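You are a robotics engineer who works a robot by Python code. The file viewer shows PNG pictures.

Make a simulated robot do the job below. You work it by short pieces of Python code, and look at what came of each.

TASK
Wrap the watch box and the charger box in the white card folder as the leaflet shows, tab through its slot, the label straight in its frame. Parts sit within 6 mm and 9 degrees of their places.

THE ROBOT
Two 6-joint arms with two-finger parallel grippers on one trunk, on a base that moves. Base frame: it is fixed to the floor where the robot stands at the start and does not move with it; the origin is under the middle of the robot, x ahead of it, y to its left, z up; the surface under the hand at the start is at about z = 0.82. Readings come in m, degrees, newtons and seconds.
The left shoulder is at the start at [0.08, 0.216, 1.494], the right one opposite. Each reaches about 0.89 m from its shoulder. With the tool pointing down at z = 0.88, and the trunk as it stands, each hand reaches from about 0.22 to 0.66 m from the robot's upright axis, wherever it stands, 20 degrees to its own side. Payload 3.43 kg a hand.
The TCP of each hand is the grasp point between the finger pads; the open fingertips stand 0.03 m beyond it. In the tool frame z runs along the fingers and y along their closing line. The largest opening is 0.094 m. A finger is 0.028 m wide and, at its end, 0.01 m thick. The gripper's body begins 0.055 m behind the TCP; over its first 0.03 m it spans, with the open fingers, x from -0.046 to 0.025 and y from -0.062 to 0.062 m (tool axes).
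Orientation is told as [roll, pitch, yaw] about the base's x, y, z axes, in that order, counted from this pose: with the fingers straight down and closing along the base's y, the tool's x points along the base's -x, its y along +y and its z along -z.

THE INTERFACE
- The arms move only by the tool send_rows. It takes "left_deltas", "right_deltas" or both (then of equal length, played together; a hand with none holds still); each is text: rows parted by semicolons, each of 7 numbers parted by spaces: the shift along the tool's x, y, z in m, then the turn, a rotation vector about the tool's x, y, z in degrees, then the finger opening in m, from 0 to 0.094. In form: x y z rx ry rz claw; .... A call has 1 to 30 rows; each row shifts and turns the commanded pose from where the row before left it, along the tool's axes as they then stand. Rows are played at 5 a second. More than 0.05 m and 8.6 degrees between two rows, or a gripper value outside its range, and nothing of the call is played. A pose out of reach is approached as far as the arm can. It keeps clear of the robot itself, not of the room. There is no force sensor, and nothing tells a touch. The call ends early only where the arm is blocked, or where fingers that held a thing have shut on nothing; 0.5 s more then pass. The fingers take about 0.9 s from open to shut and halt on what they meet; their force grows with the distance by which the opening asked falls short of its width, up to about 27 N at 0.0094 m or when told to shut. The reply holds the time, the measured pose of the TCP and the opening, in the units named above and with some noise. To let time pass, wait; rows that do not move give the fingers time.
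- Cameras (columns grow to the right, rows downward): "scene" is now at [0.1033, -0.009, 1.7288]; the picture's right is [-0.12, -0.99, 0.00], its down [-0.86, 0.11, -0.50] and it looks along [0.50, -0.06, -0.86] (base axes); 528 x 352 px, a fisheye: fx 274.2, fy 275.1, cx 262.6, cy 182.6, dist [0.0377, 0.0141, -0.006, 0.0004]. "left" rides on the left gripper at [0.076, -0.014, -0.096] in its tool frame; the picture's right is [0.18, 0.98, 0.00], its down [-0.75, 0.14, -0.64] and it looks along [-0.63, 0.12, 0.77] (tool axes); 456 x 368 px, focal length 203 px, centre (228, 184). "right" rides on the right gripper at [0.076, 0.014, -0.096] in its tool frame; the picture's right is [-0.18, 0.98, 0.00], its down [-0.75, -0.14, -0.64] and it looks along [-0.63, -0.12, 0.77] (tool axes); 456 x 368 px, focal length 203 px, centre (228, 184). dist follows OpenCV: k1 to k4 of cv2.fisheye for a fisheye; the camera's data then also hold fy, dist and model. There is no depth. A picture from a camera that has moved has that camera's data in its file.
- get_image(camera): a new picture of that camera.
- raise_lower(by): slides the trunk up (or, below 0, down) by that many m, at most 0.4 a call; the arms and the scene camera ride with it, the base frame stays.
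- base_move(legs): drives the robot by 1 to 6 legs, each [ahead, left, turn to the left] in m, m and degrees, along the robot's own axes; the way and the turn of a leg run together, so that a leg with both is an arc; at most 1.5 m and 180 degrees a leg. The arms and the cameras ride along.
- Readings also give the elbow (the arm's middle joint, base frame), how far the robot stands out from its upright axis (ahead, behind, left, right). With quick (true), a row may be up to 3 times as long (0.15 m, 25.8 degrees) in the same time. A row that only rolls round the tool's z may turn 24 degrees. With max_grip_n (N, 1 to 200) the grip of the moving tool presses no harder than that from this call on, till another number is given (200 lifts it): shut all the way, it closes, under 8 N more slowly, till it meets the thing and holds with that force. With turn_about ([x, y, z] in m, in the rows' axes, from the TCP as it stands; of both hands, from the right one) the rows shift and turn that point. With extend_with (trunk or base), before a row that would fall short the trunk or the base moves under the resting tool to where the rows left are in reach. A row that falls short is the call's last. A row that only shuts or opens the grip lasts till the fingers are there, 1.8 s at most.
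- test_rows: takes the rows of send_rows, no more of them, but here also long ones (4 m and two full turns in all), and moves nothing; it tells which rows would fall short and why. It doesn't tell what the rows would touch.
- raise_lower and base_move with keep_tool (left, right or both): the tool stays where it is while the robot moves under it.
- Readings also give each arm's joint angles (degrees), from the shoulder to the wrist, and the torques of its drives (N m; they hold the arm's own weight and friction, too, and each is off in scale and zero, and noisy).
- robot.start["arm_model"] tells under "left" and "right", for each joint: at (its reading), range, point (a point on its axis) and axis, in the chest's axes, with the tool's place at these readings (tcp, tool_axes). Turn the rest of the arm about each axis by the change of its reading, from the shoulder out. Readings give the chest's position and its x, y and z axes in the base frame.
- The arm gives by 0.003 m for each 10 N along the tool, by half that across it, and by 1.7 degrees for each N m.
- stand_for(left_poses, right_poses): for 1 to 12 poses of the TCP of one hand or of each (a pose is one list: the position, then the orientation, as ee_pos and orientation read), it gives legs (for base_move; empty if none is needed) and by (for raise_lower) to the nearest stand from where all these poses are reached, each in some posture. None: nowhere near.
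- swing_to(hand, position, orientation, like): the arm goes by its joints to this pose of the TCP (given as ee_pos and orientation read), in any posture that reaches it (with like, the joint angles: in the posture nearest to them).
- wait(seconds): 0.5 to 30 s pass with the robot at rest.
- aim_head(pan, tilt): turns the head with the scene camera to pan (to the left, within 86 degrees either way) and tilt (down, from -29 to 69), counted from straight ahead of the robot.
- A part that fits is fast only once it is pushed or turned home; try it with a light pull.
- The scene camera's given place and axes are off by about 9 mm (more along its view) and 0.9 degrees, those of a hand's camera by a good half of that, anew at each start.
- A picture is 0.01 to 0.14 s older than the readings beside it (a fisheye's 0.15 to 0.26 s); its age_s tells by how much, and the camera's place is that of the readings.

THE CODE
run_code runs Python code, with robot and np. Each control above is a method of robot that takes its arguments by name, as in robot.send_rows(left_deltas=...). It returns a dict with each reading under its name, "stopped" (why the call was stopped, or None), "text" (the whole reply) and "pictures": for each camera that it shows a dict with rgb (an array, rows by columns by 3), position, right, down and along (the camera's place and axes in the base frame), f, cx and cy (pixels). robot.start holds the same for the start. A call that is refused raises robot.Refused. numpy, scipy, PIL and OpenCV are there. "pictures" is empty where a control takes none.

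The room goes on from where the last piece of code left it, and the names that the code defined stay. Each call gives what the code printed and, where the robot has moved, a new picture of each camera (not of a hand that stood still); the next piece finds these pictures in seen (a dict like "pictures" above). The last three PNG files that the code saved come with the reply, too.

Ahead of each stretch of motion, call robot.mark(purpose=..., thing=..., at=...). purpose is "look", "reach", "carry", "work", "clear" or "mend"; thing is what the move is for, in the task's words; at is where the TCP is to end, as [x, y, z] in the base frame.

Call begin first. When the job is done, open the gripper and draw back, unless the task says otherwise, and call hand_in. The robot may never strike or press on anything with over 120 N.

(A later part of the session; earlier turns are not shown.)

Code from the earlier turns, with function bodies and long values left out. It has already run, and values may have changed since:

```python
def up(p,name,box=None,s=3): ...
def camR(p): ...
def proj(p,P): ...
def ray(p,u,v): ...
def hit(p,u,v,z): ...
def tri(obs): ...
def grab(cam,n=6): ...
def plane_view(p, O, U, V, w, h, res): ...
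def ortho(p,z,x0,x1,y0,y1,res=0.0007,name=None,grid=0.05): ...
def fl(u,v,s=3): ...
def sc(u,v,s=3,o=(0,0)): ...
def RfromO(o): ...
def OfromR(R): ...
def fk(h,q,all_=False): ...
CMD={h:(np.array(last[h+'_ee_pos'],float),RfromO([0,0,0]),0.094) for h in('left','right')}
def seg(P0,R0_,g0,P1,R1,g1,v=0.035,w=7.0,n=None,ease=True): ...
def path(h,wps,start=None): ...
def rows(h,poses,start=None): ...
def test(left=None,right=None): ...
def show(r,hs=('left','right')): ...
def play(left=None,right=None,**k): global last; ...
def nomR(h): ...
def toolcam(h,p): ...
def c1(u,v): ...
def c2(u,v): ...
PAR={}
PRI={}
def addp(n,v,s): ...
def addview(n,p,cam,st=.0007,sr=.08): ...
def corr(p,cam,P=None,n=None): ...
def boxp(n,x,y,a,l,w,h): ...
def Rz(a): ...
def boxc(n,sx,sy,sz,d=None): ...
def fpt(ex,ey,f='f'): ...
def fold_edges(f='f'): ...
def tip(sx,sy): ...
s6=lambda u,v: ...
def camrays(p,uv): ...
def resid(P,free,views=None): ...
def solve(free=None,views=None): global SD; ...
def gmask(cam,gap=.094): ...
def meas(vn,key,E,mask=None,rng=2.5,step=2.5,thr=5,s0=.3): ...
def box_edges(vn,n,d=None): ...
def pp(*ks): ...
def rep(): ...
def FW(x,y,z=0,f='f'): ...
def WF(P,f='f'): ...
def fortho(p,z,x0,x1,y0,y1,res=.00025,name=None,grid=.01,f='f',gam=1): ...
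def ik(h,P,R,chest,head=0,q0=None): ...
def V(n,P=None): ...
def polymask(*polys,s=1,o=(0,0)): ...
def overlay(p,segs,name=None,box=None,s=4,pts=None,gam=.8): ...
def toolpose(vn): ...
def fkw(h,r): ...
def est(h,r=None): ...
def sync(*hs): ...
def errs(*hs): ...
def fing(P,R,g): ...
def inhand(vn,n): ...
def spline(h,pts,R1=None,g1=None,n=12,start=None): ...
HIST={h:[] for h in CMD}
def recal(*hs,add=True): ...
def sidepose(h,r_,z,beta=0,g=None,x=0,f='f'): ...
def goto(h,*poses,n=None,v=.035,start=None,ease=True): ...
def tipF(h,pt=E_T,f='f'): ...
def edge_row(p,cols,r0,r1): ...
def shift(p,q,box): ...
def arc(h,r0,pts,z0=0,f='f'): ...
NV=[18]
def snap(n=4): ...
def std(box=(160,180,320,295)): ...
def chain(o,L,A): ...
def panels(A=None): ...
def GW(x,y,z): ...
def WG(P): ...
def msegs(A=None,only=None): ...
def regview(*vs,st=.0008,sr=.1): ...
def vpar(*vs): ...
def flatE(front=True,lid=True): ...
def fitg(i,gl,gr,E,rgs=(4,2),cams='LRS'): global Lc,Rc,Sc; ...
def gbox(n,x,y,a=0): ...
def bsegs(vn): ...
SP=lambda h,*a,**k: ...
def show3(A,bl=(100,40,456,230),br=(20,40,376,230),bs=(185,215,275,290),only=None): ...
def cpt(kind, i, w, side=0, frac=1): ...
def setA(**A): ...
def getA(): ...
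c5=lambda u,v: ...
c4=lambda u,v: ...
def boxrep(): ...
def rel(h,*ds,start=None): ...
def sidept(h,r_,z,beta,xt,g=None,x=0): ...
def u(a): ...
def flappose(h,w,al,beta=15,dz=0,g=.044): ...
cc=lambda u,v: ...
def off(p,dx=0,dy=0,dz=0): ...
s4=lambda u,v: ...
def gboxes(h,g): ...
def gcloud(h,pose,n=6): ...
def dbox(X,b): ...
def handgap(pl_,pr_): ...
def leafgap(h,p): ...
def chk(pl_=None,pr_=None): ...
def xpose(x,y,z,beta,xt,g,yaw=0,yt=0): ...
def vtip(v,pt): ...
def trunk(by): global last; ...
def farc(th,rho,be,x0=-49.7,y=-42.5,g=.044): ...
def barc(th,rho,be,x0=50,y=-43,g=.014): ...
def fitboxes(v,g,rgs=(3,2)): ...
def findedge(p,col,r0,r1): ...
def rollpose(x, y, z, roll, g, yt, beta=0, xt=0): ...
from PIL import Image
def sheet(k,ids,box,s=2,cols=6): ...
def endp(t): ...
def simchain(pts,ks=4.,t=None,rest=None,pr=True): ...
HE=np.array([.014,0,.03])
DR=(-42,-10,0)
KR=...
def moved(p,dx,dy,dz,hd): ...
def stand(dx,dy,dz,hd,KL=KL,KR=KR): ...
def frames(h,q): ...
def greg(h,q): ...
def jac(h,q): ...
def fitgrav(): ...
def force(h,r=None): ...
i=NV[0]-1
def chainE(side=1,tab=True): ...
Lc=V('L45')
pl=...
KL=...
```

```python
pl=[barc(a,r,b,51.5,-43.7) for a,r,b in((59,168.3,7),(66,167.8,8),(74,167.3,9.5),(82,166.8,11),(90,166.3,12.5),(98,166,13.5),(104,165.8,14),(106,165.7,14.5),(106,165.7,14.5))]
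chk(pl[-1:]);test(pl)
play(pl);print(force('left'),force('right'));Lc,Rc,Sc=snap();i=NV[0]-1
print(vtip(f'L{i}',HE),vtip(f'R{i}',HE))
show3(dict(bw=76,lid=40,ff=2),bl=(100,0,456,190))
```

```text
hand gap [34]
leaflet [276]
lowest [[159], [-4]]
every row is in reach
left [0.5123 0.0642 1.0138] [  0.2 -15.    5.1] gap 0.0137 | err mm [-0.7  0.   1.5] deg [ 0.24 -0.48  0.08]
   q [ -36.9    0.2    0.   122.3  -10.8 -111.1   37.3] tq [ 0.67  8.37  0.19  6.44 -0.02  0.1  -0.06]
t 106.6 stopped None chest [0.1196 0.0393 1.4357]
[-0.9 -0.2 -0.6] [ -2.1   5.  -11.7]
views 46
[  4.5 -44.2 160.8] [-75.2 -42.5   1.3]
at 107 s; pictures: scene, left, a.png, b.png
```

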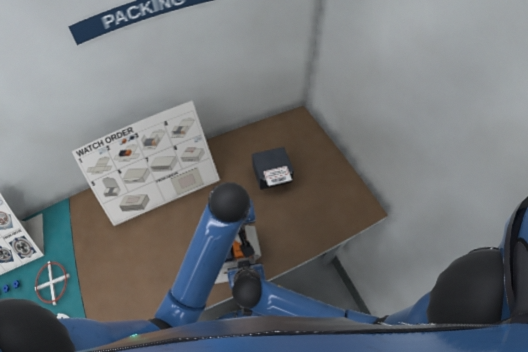

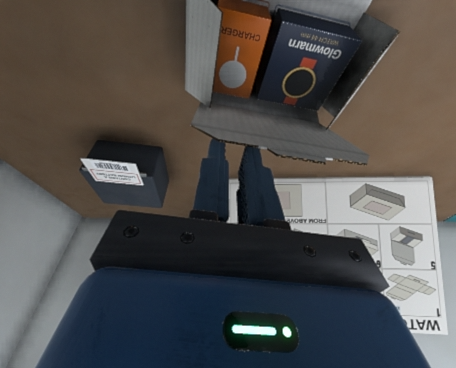

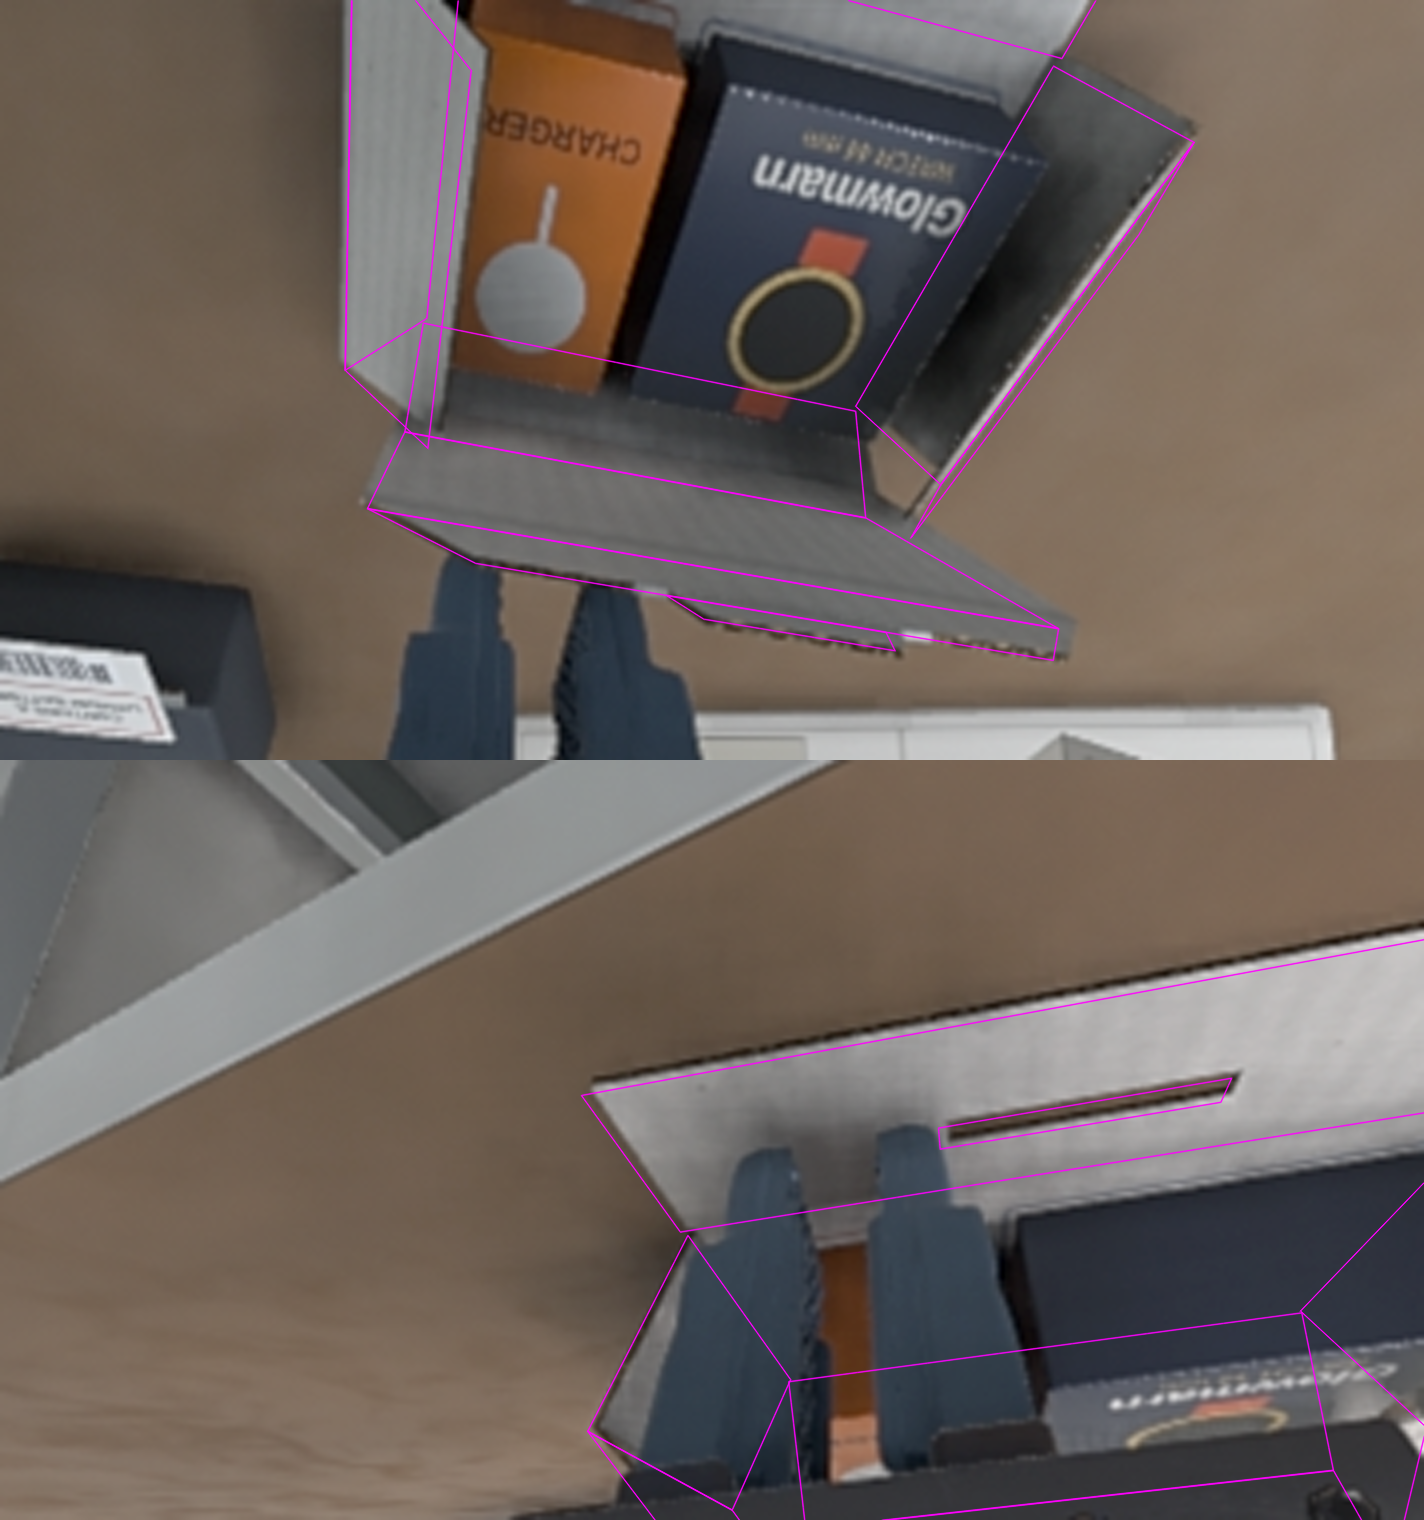

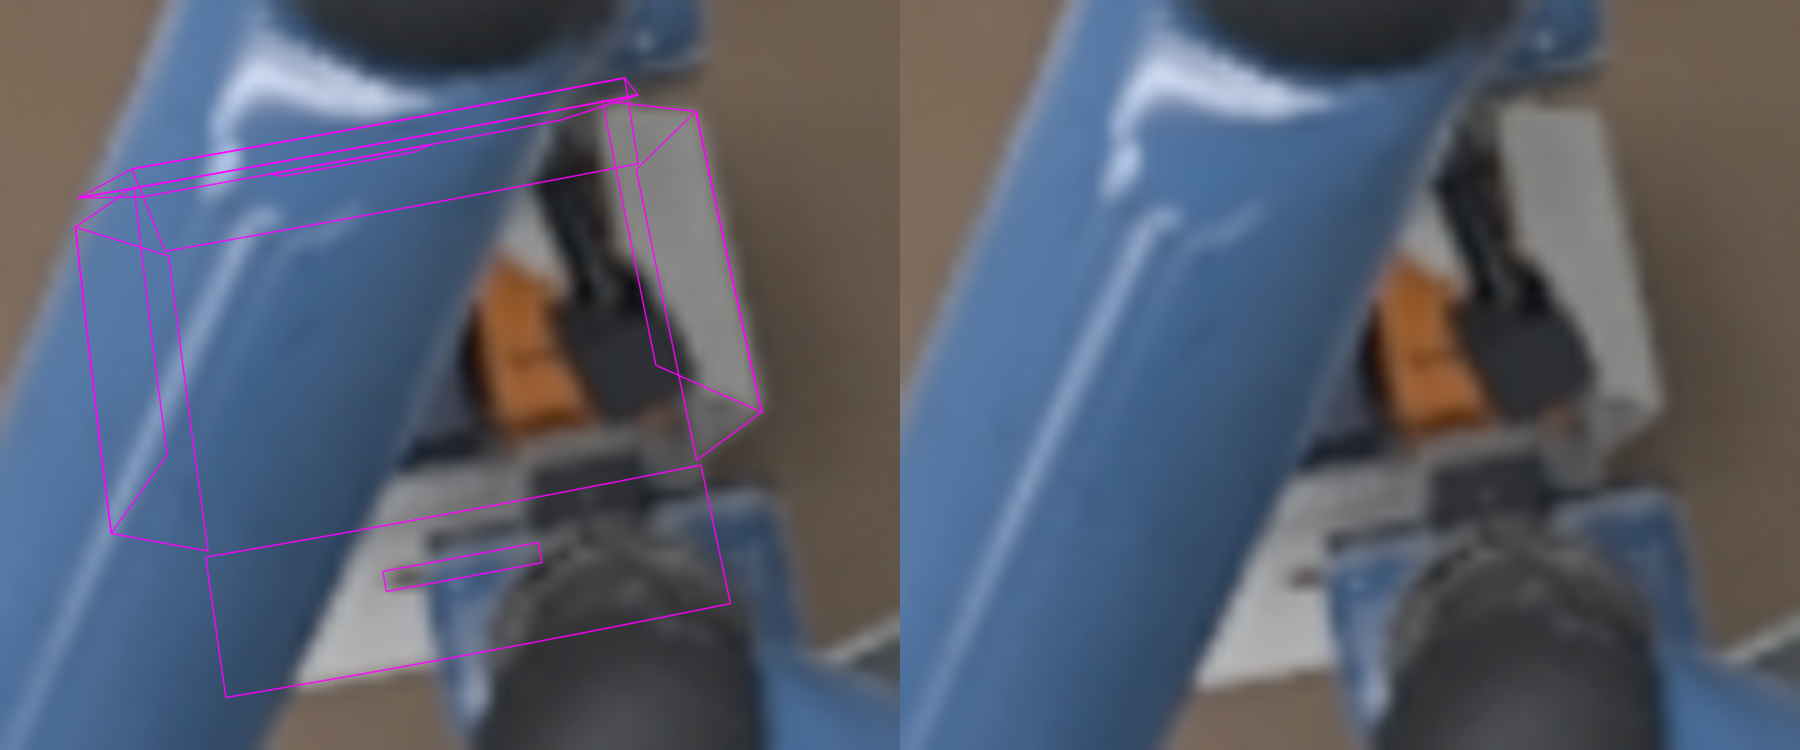

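```python
setA(bw=78,lid=38,ff=2);regview('L46')
for rg in(4,2):
    pts=meas('L46','c',[e for j,e in enumerate(chainE()) if j!=3],None,rg);solve(['A_bw','A_lid','A_ff']+vpar('L46'),['L46'])
print(getA(),WG(cpt('b',2,-43,-1)(PAR)),vtip('L46',HE))
pl=[barc(a,r,14.5,51.5,-43.7) for a,r in((103,166.5),(96,168),(88,170),(81,172),(76,175),(74,182),(75,190),(76,193),(76,193))]
robot.mark(purpose='clear',thing='card folder: let the raised back wall go',at=pl[-1][0].tolist())
test(pl);play(pl);print(force('left'),force('right'));Lc,Rc,Sc=snap();i=NV[0]-1
show3(dict(bw=55,lid=15,ff=0),bl=(100,0,456,190))
```

```text
cost 47.7 n 82
cost 48.8 n 86
{'lw': 60.0, 'lf': 62.5, 'rw': 62.0, 'rf': 62.5, 'fw': 0.0, 'bw': 86.7, 'lid': 26.2, 'ff': 2.4, 'tab': 0.0} [  1.576  -43.     169.3218] [  4.8 -43.5 161.1]
every row is in reach
left [0.6064 0.0725 1.0414] [  0.2 -14.9   5.1] gap 0.0137 | err mm [1.4 0.2 1.2] deg [ 0.23 -0.38  0.08]
   q [ -27.7   13.1    0.   111.4   -8.8 -111.9   28.7] tq [ 0.61 12.66  0.27  6.62 -0.14  0.44 -0.08]
t 109.1 stopped None chest [0.1194 0.0393 1.4357]
[ 0.4 -0.5  0.1] [ -1.8   4.7 -12.4]
views 47
at 109 s; pictures: scene, left, a.png, b.png
```

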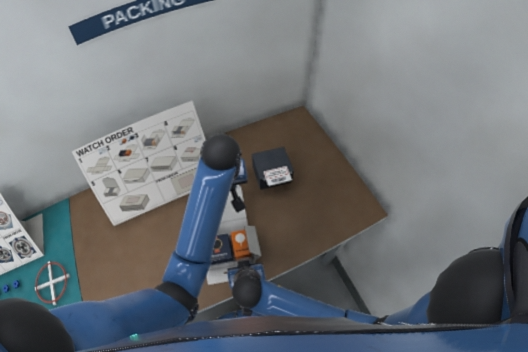

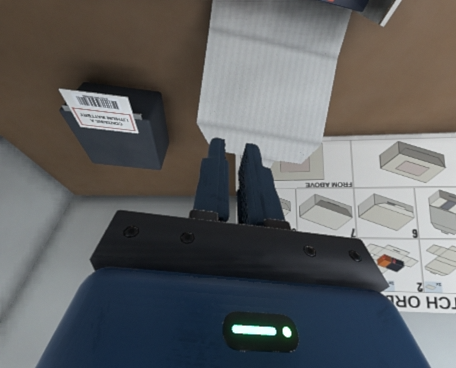

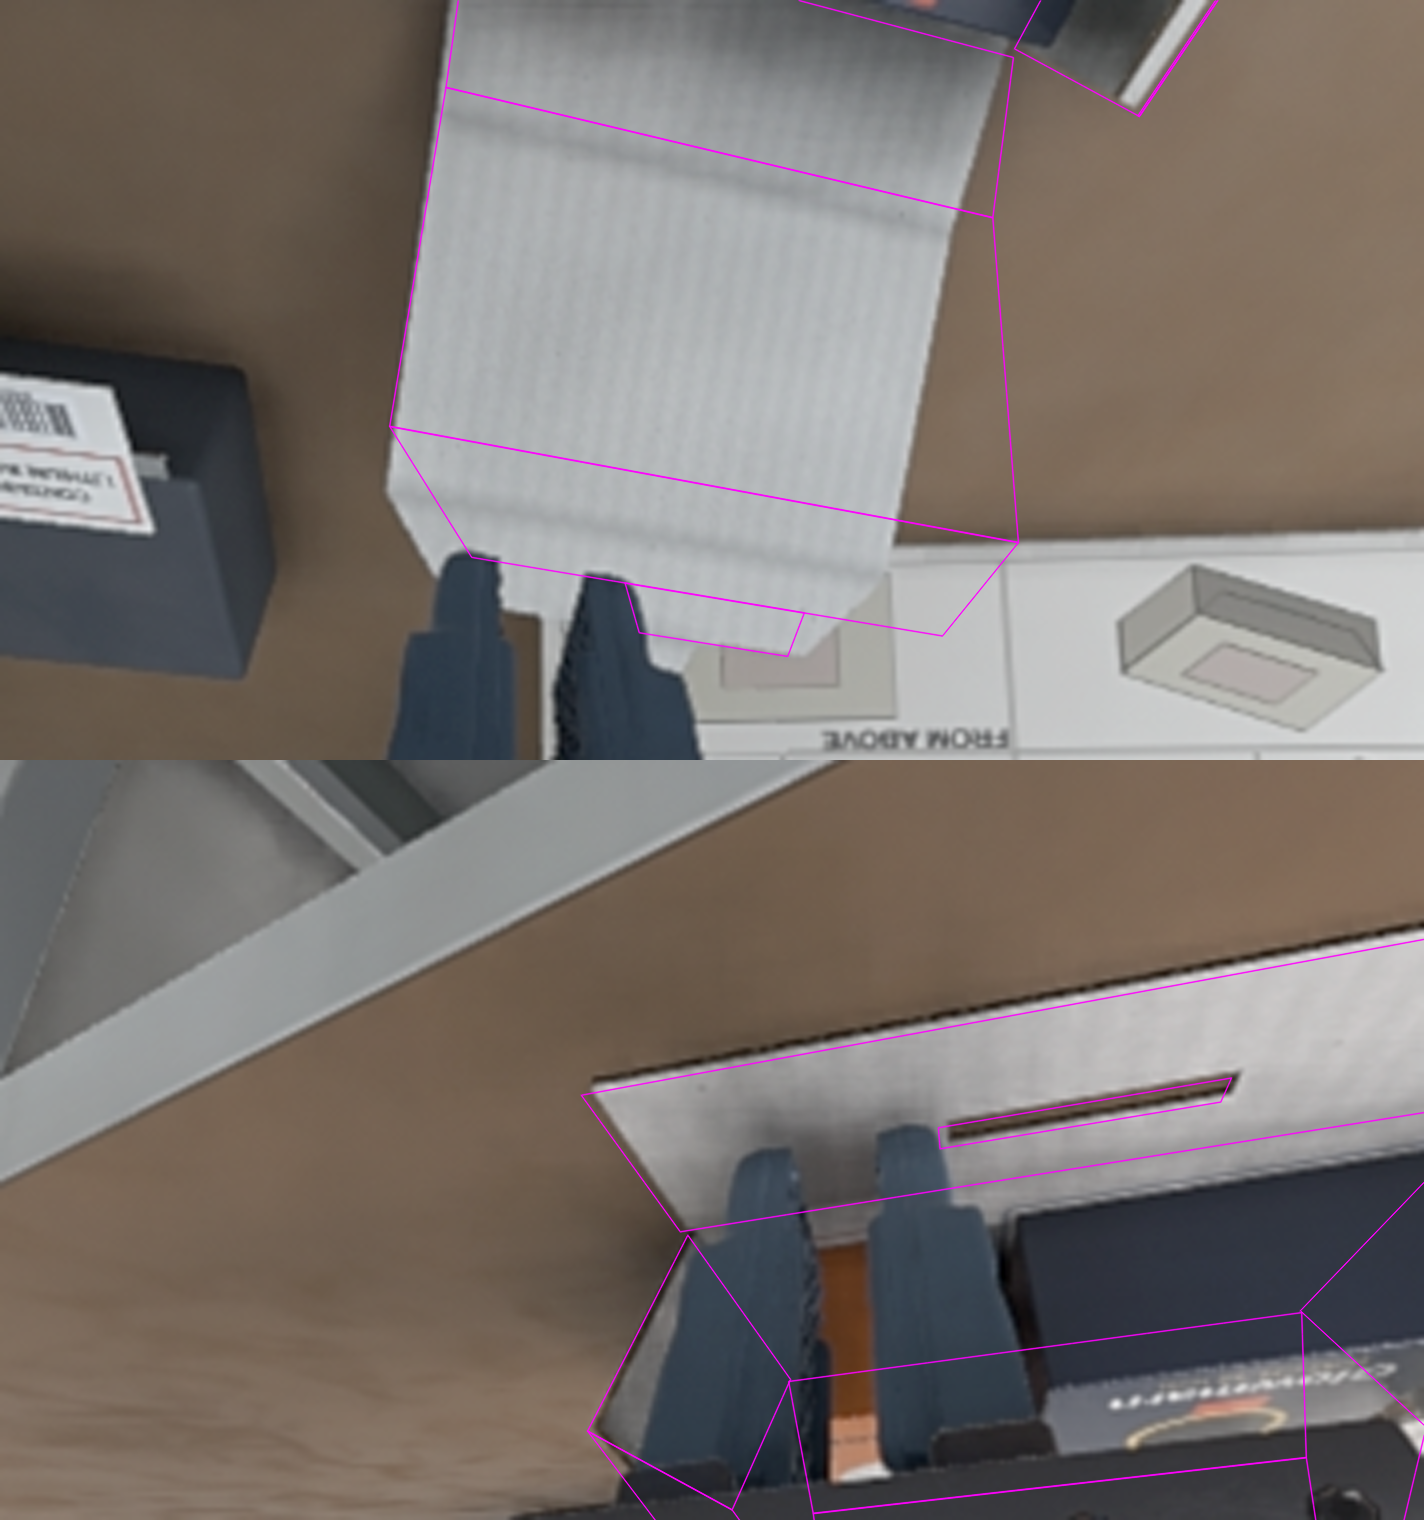

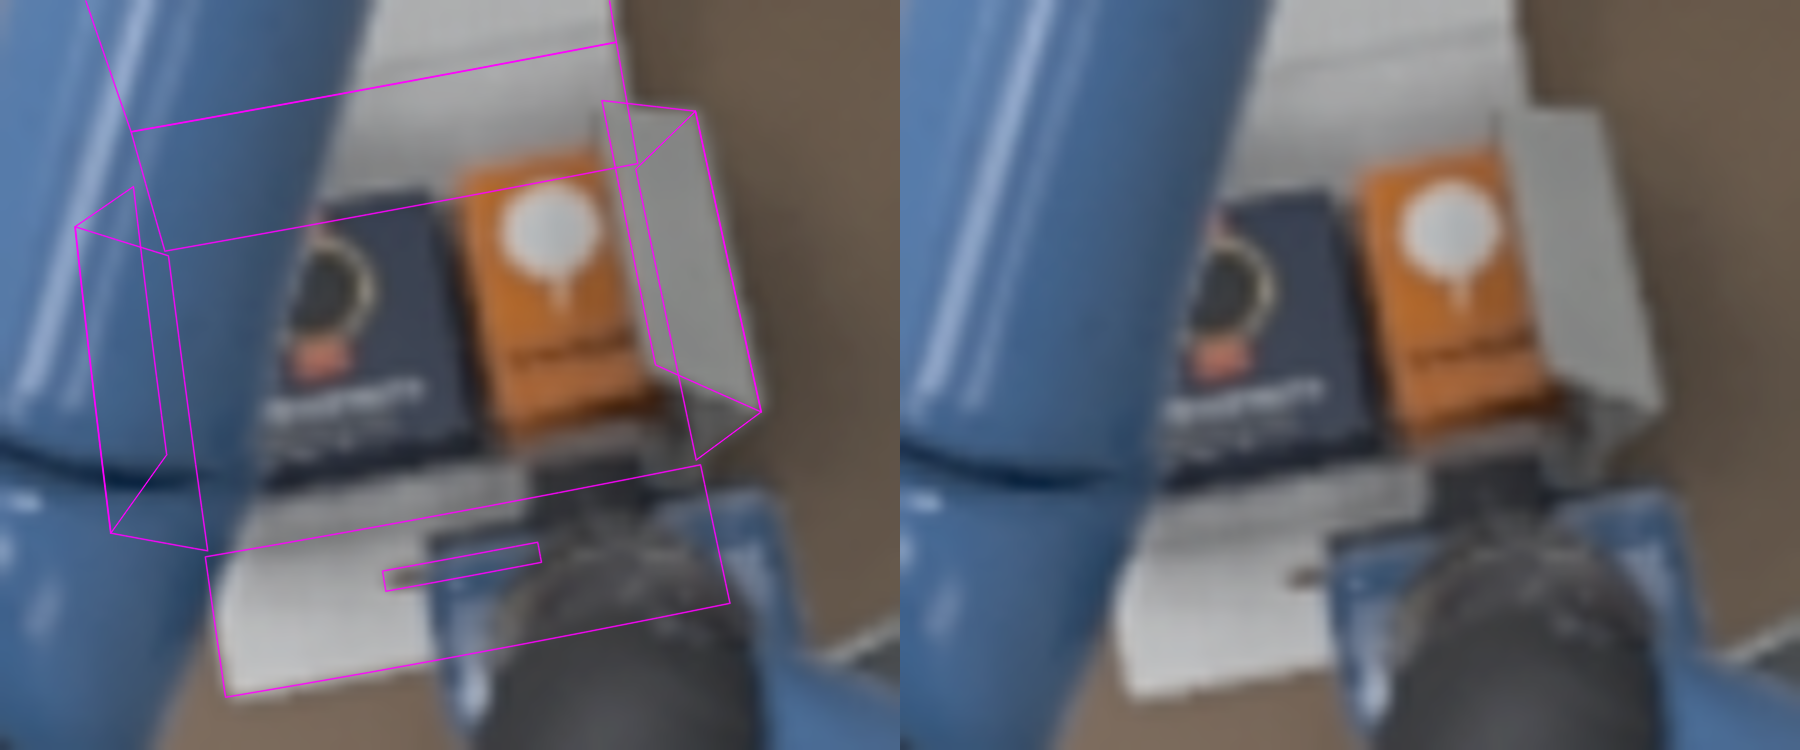

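```python
setA(bw=28,lid=2,ff=0);regview('L47')
for rg in(6,4,2):
    pts=meas('L47','c',chainE(tab=False)[:6],gmask('left',.014),rg);solve(['A_bw','A_lid']+vpar('L47'),['L47'])
print(getA(),WG(cpt('b',2,-43,-1)(PAR)),vtip('L47',HE));Lc=V('L47')
overlay(Lc,msegs({},['bw','lid','ff','tab']),'a.png',(180,0,400,190),5)
overlay(V('L46'),msegs(dict(bw=86.7,lid=26.2,ff=2.4),['bw','lid','ff','tab']),'b.png',(180,0,410,190),6)
Image.fromarray(np.hstack([overlay(p,[],None,(150,60,456,230),3) for p in(R45,R46)])).save('c.png')
```

```text
cost 48.9 n 91
cost 40.5 n 99
cost 15.4 n 101
{'lw': 60.0, 'lf': 62.5, 'rw': 62.0, 'rf': 62.5, 'fw': 0.0, 'bw': 35.0, 'lid': 12.5, 'ff': 0.0, 'tab': 0.0} [180.0404 -43.     125.0174] [101.  -42.7 188.8]
at 109 s; pictures: a.png, b.png, c.png
```

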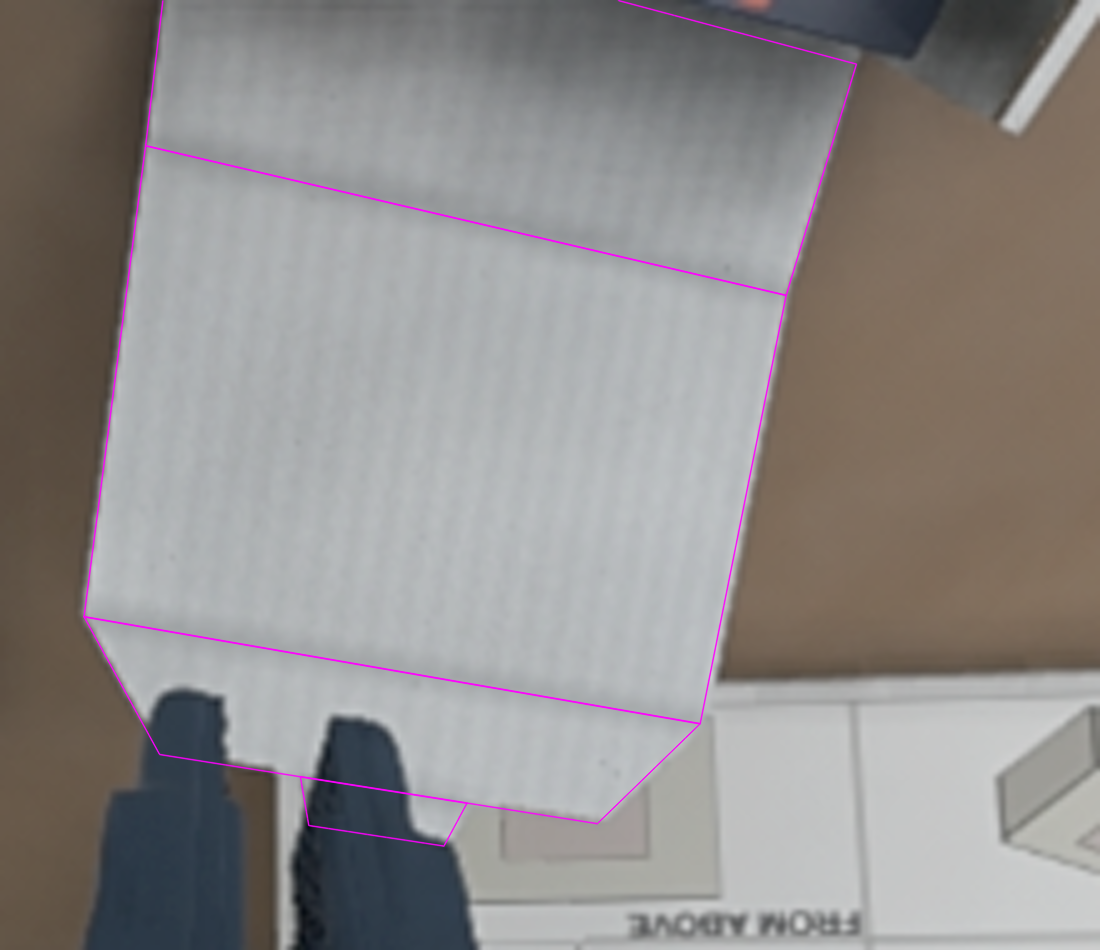

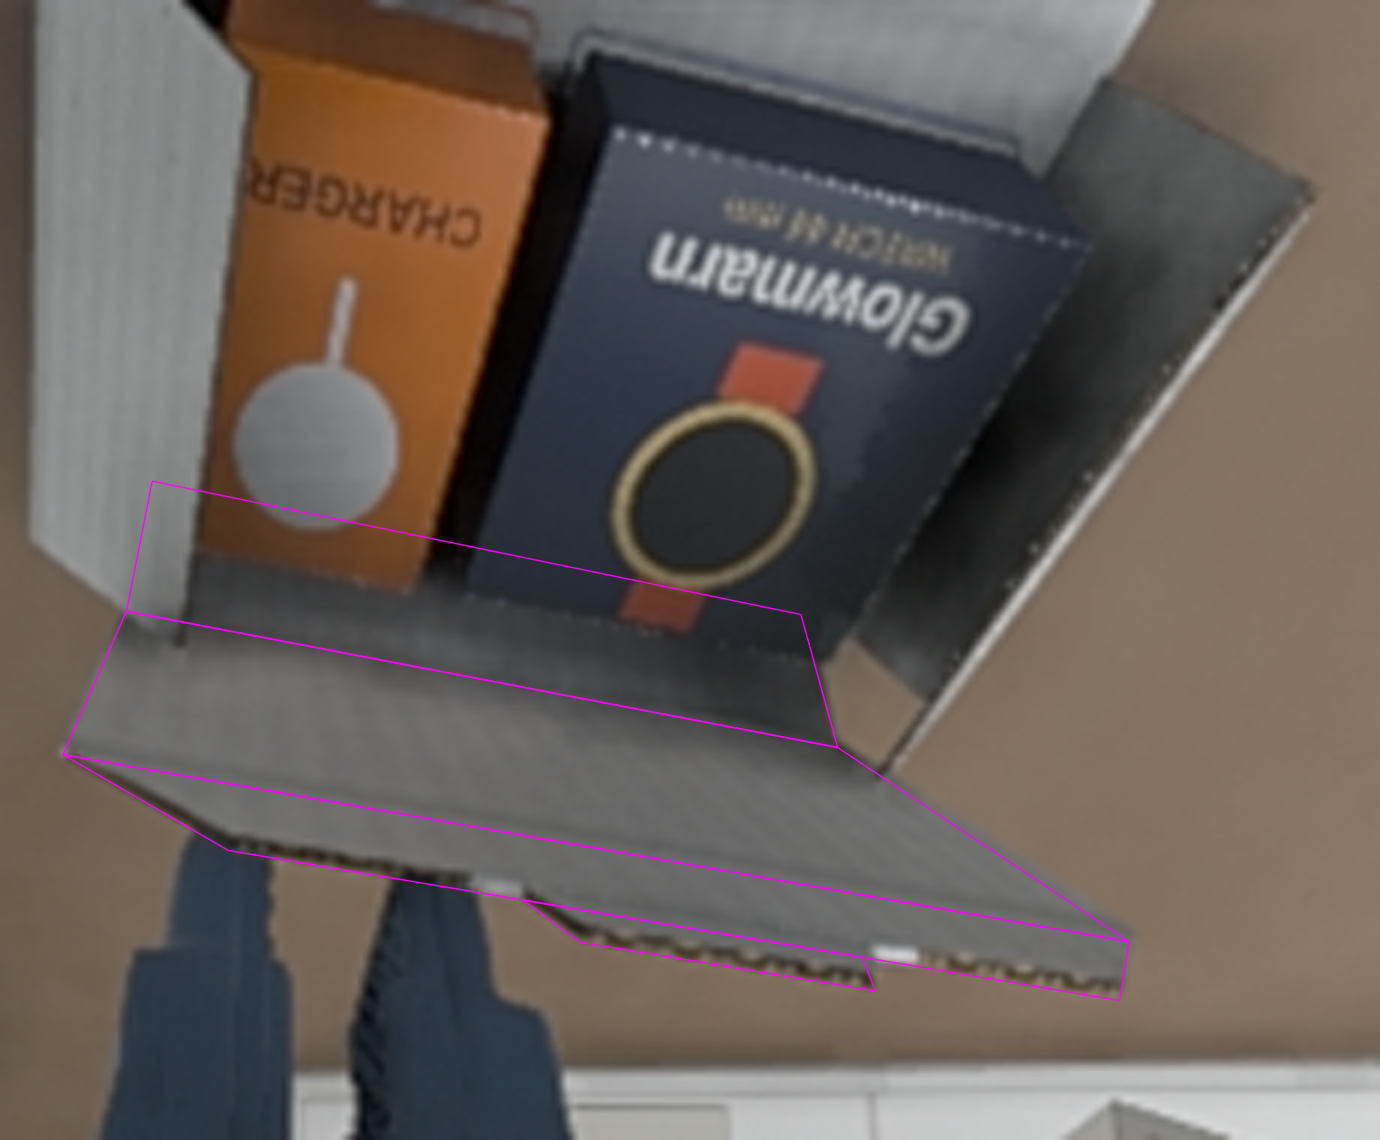

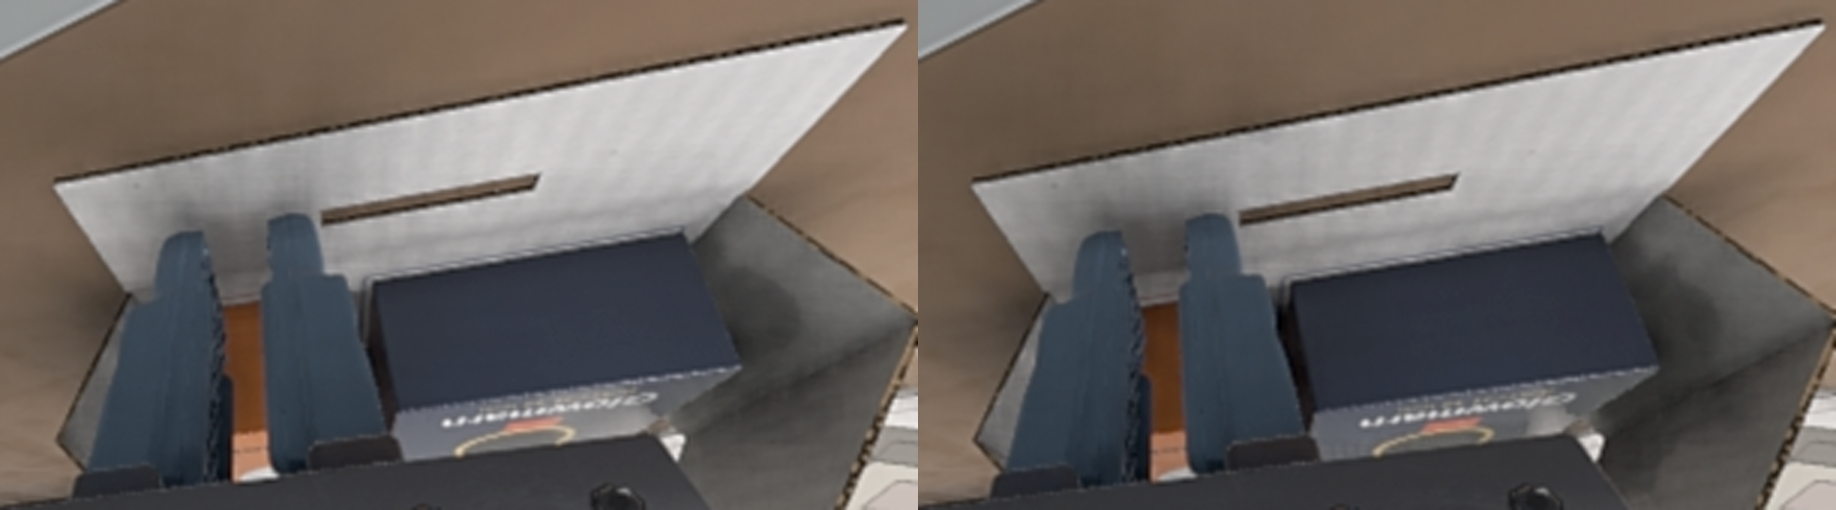

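```python
P0={h:est(h)[:2] for h in CMD};C0=dict(CMD)
robot.mark(purpose='reach',thing='card folder: stand back to reach under the front wall',at=CMD['right'][0].tolist())
last=robot.base_move(legs=[[-.17,.05,0]],keep_tool='both');print(last['text'])
show(last);print(force('left'),force('right'))
for h in CMD: print(h,((est(h)[0]-P0[h][0])*1000).round(1))
Lc,Rc,Sc=snap();i=NV[0]-1
show3({},bl=(100,0,456,190),bs=(195,160,285,240))
```

```text
time: 113.1
left_ee_pos: [0.6111, 0.0728, 1.0409]
left_orientation: [0.1, -14.9, 5.1]
left_finger_gap: 0.0137
left_joint angles: [-24.1, 40.0, 0.0, 67.1, -7.4, -94.3, 28.0]
left_joint torques: [0.06, 20.18, 0.07, 7.44, -0.21, 0.32, 0.0]
left_elbow: [0.2742, 0.1978, 1.1797]
right_ee_pos: [0.4261, 0.0549, 0.8548]
right_orientation: [0.2, -27.9, 5.0]
right_finger_gap: 0.0135
right_joint angles: [-30.1, -1.7, 0.0, 92.0, -12.2, -65.1, 27.5]
right_joint torques: [2.04, 8.03, -1.39, 4.06, -0.59, 0.69, -0.13]
right_elbow: [0.06, -0.111, 1.0708]
trunk travel left (down, up): [-0.766, 0.074]
robot x, y, heading: [-0.046, 0.0887, -0.4]
stands out: [0.686, 0.396, 0.372, 0.373]
chest position: [-0.047, 0.0904, 1.4345]
chest axes: [[1.0, -0.0044, 0.0016], [0.0044, 1.0, -0.0001], [-0.0016, 0.0001, 1.0]]
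head pan, tilt: [-7.0, 59.8]
left [0.6111 0.0728 1.0409] [  0.1 -14.9   5.1] gap 0.0137 | err mm [6.1 0.5 0.7] deg [ 0.13 -0.39  0.06]
   q [-24.1  40.    0.   67.1  -7.4 -94.3  28. ] tq [ 0.06 20.18  0.07  7.44 -0.21  0.32  0.  ]
right [0.4261 0.0549 0.8548] [  0.2 -27.9   5. ] gap 0.0135 | err mm [ 1.1 -0.7  5.3] deg [0.17 0.12 0.03]
   q [-30.1  -1.7   0.   92.  -12.2 -65.1  27.5] tq [ 2.04  8.03 -1.39  4.06 -0.59  0.69 -0.13]
t 113.1 stopped None chest [-0.047   0.0904  1.4345]
[-0.   0.2  0.6] [  9.3   0.1 -11.7]
left [4.2 0.7 0.1]
right [ 1.8 -0.8  0.5]
views 48
at 113 s; pictures: scene, left, a.png, b.png
```

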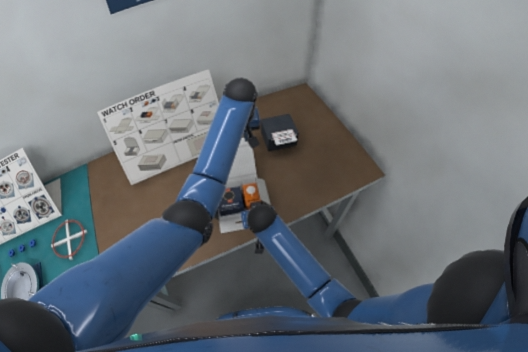

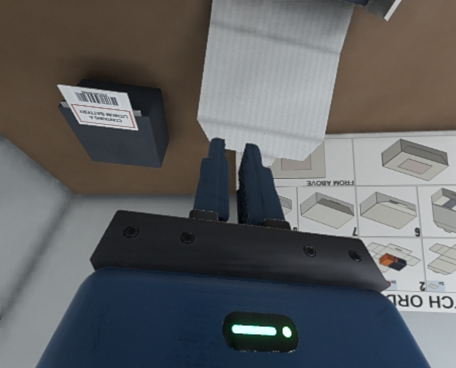

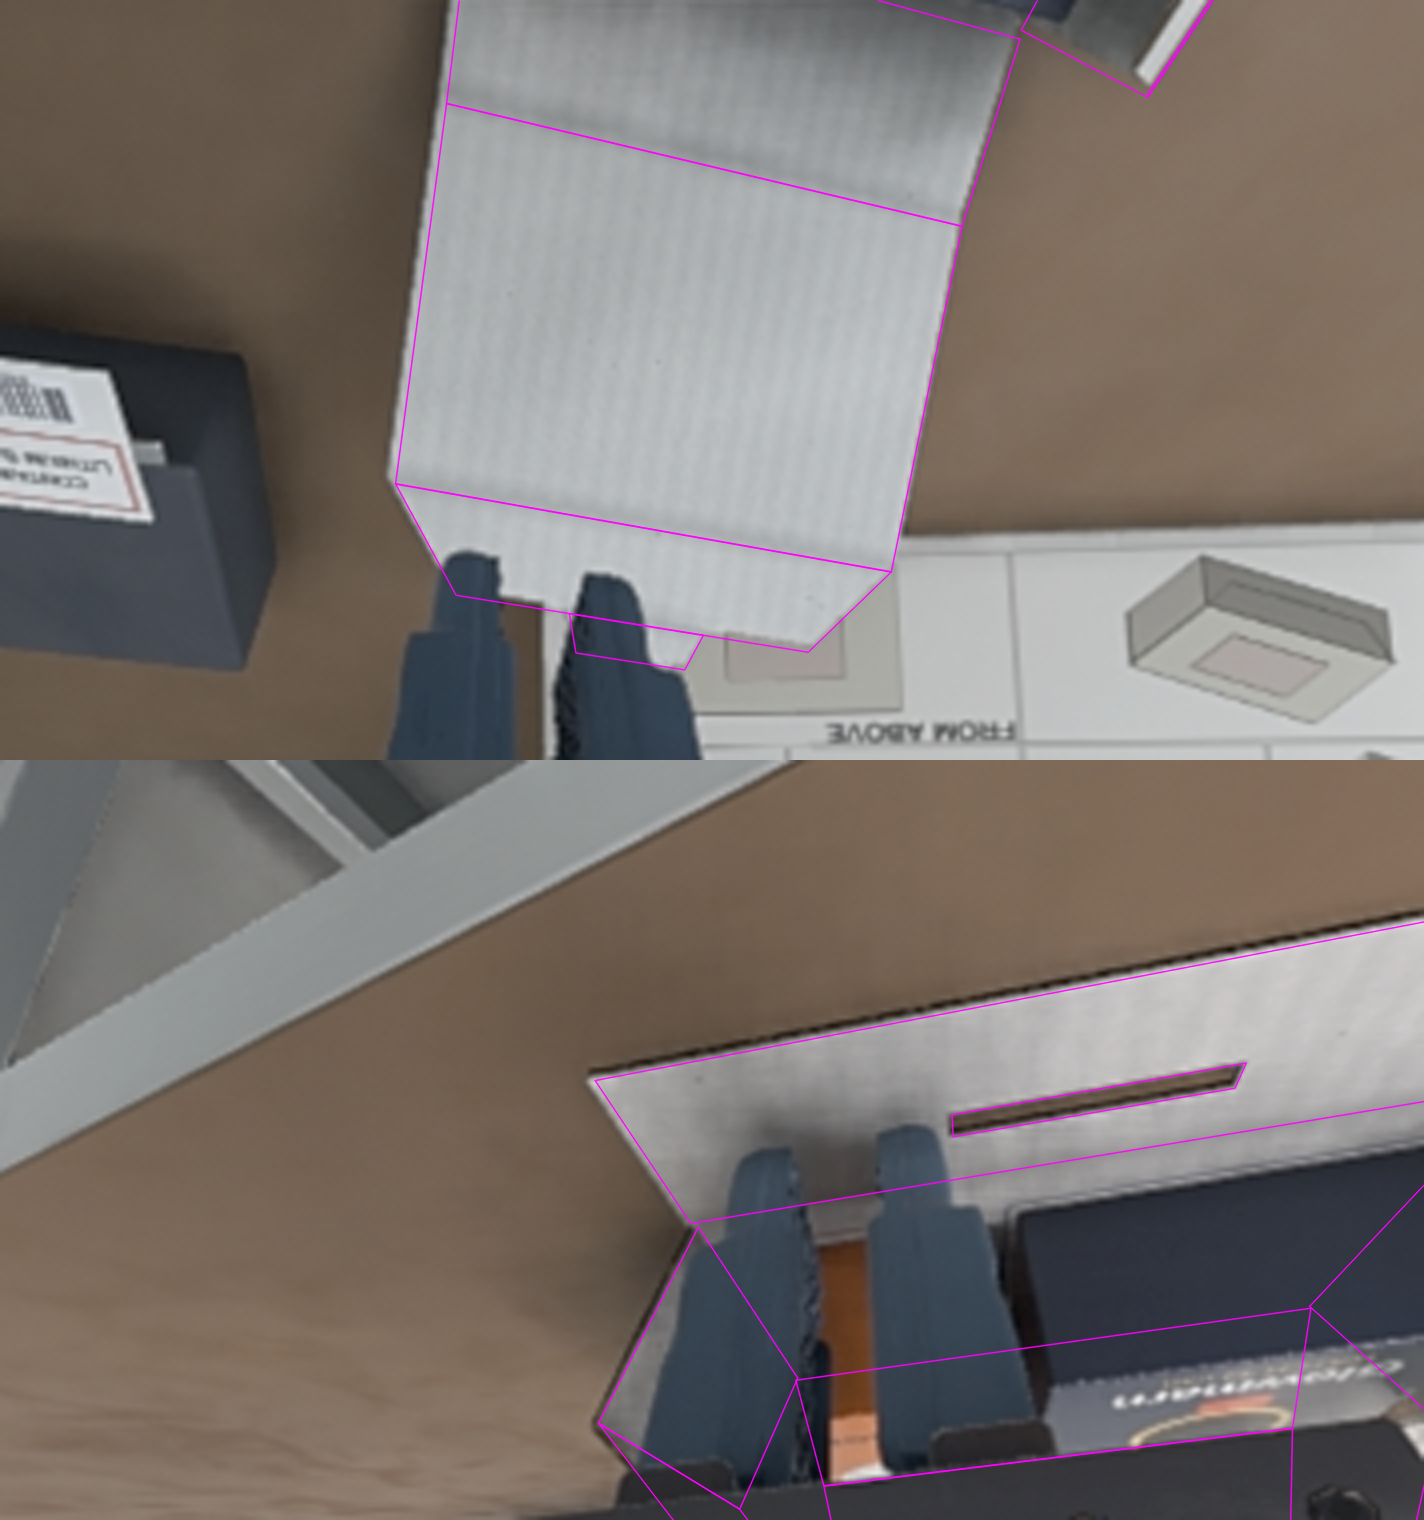

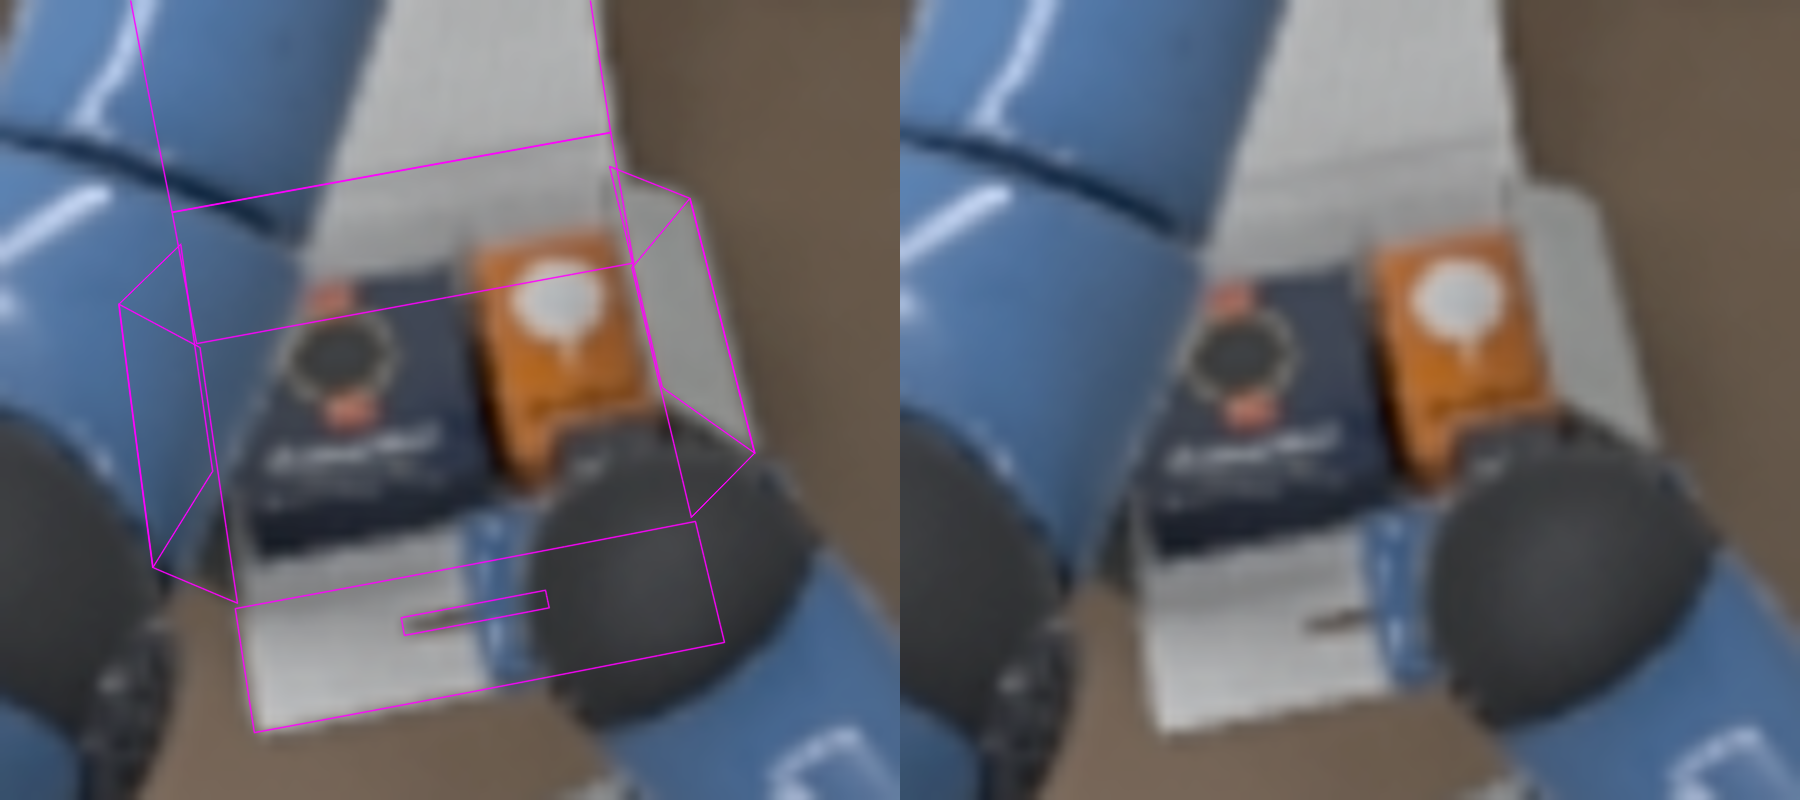

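```python
HIST['left']=[];HIST['right']=[]
for h in CMD: CMD[h]=(CMD[h][0]+[.0045,.0005,0],)+CMD[h][1:]
tl=rollpose(-5,-45,120,8,.094,0)
pl=goto('left',tl,n=13)+[tl];pr=rel('right',(-4,0,1),*[(-1.5,-.3,0)]*11)
chk(pl[-1:],pr[-1:]);test(pl,pr)
robot.mark(purpose='work',thing='card folder: draw its front wall over the table edge',at=off(CMD['right'],-47,-10,1)[0].tolist())
play(pl,pr);print(force('left'),force('right'));recal('left');Lc,Rc,Sc=snap();i=NV[0]-1
print(vtip(f'R{i}',HE),tipF('right',HE,'g'))
show3({},bl=(100,0,456,230),bs=(195,160,285,240))
```

```text
hand gap [20]
leaflet [243]
lowest [[112], [-3]]
every row is in reach
left [0.4947 0.0615 0.9713] [  8.3   0.5 -84.9] gap 0.0938 | err mm [2.5 0.5 1.2] deg [ 0.52 -0.25  0.03]
   q [ -29.7   23.9    0.    82.8   -5.1 -100.2  -56.1] tq [ 0.66 15.76  0.35  7.75 -0.18  0.37 -0.09]
right [0.4073 0.0503 0.8559] [  0.2 -27.9   4.9] gap 0.0135 | err mm [-2.1 -0.7  5.4] deg [ 0.17  0.11 -0.07]
   q [-31.   -4.8   0.   95.5 -12.6 -65.6  28.4] tq [ 0.2   8.7  -0.82  7.48 -0.16  0.62 -0.11]
t 116.8 stopped None chest [-0.0442  0.0914  1.4339]
[ 0.4 -0.3  0.7] [1.6 1.8 0.2]
left recal [2.5 1.1 0.9] [ 0.48 -0.18  0.04] act-cmd mm [[-0.0, -0.0, -0.0]]
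views 49
[-91.4 -49.1   2.7] (array([-91.9, -48.3,   2.4]), array([-90.8, -47.7,  -3. ]))
at 117 s; pictures: scene, right, left, a.png, b.png
```

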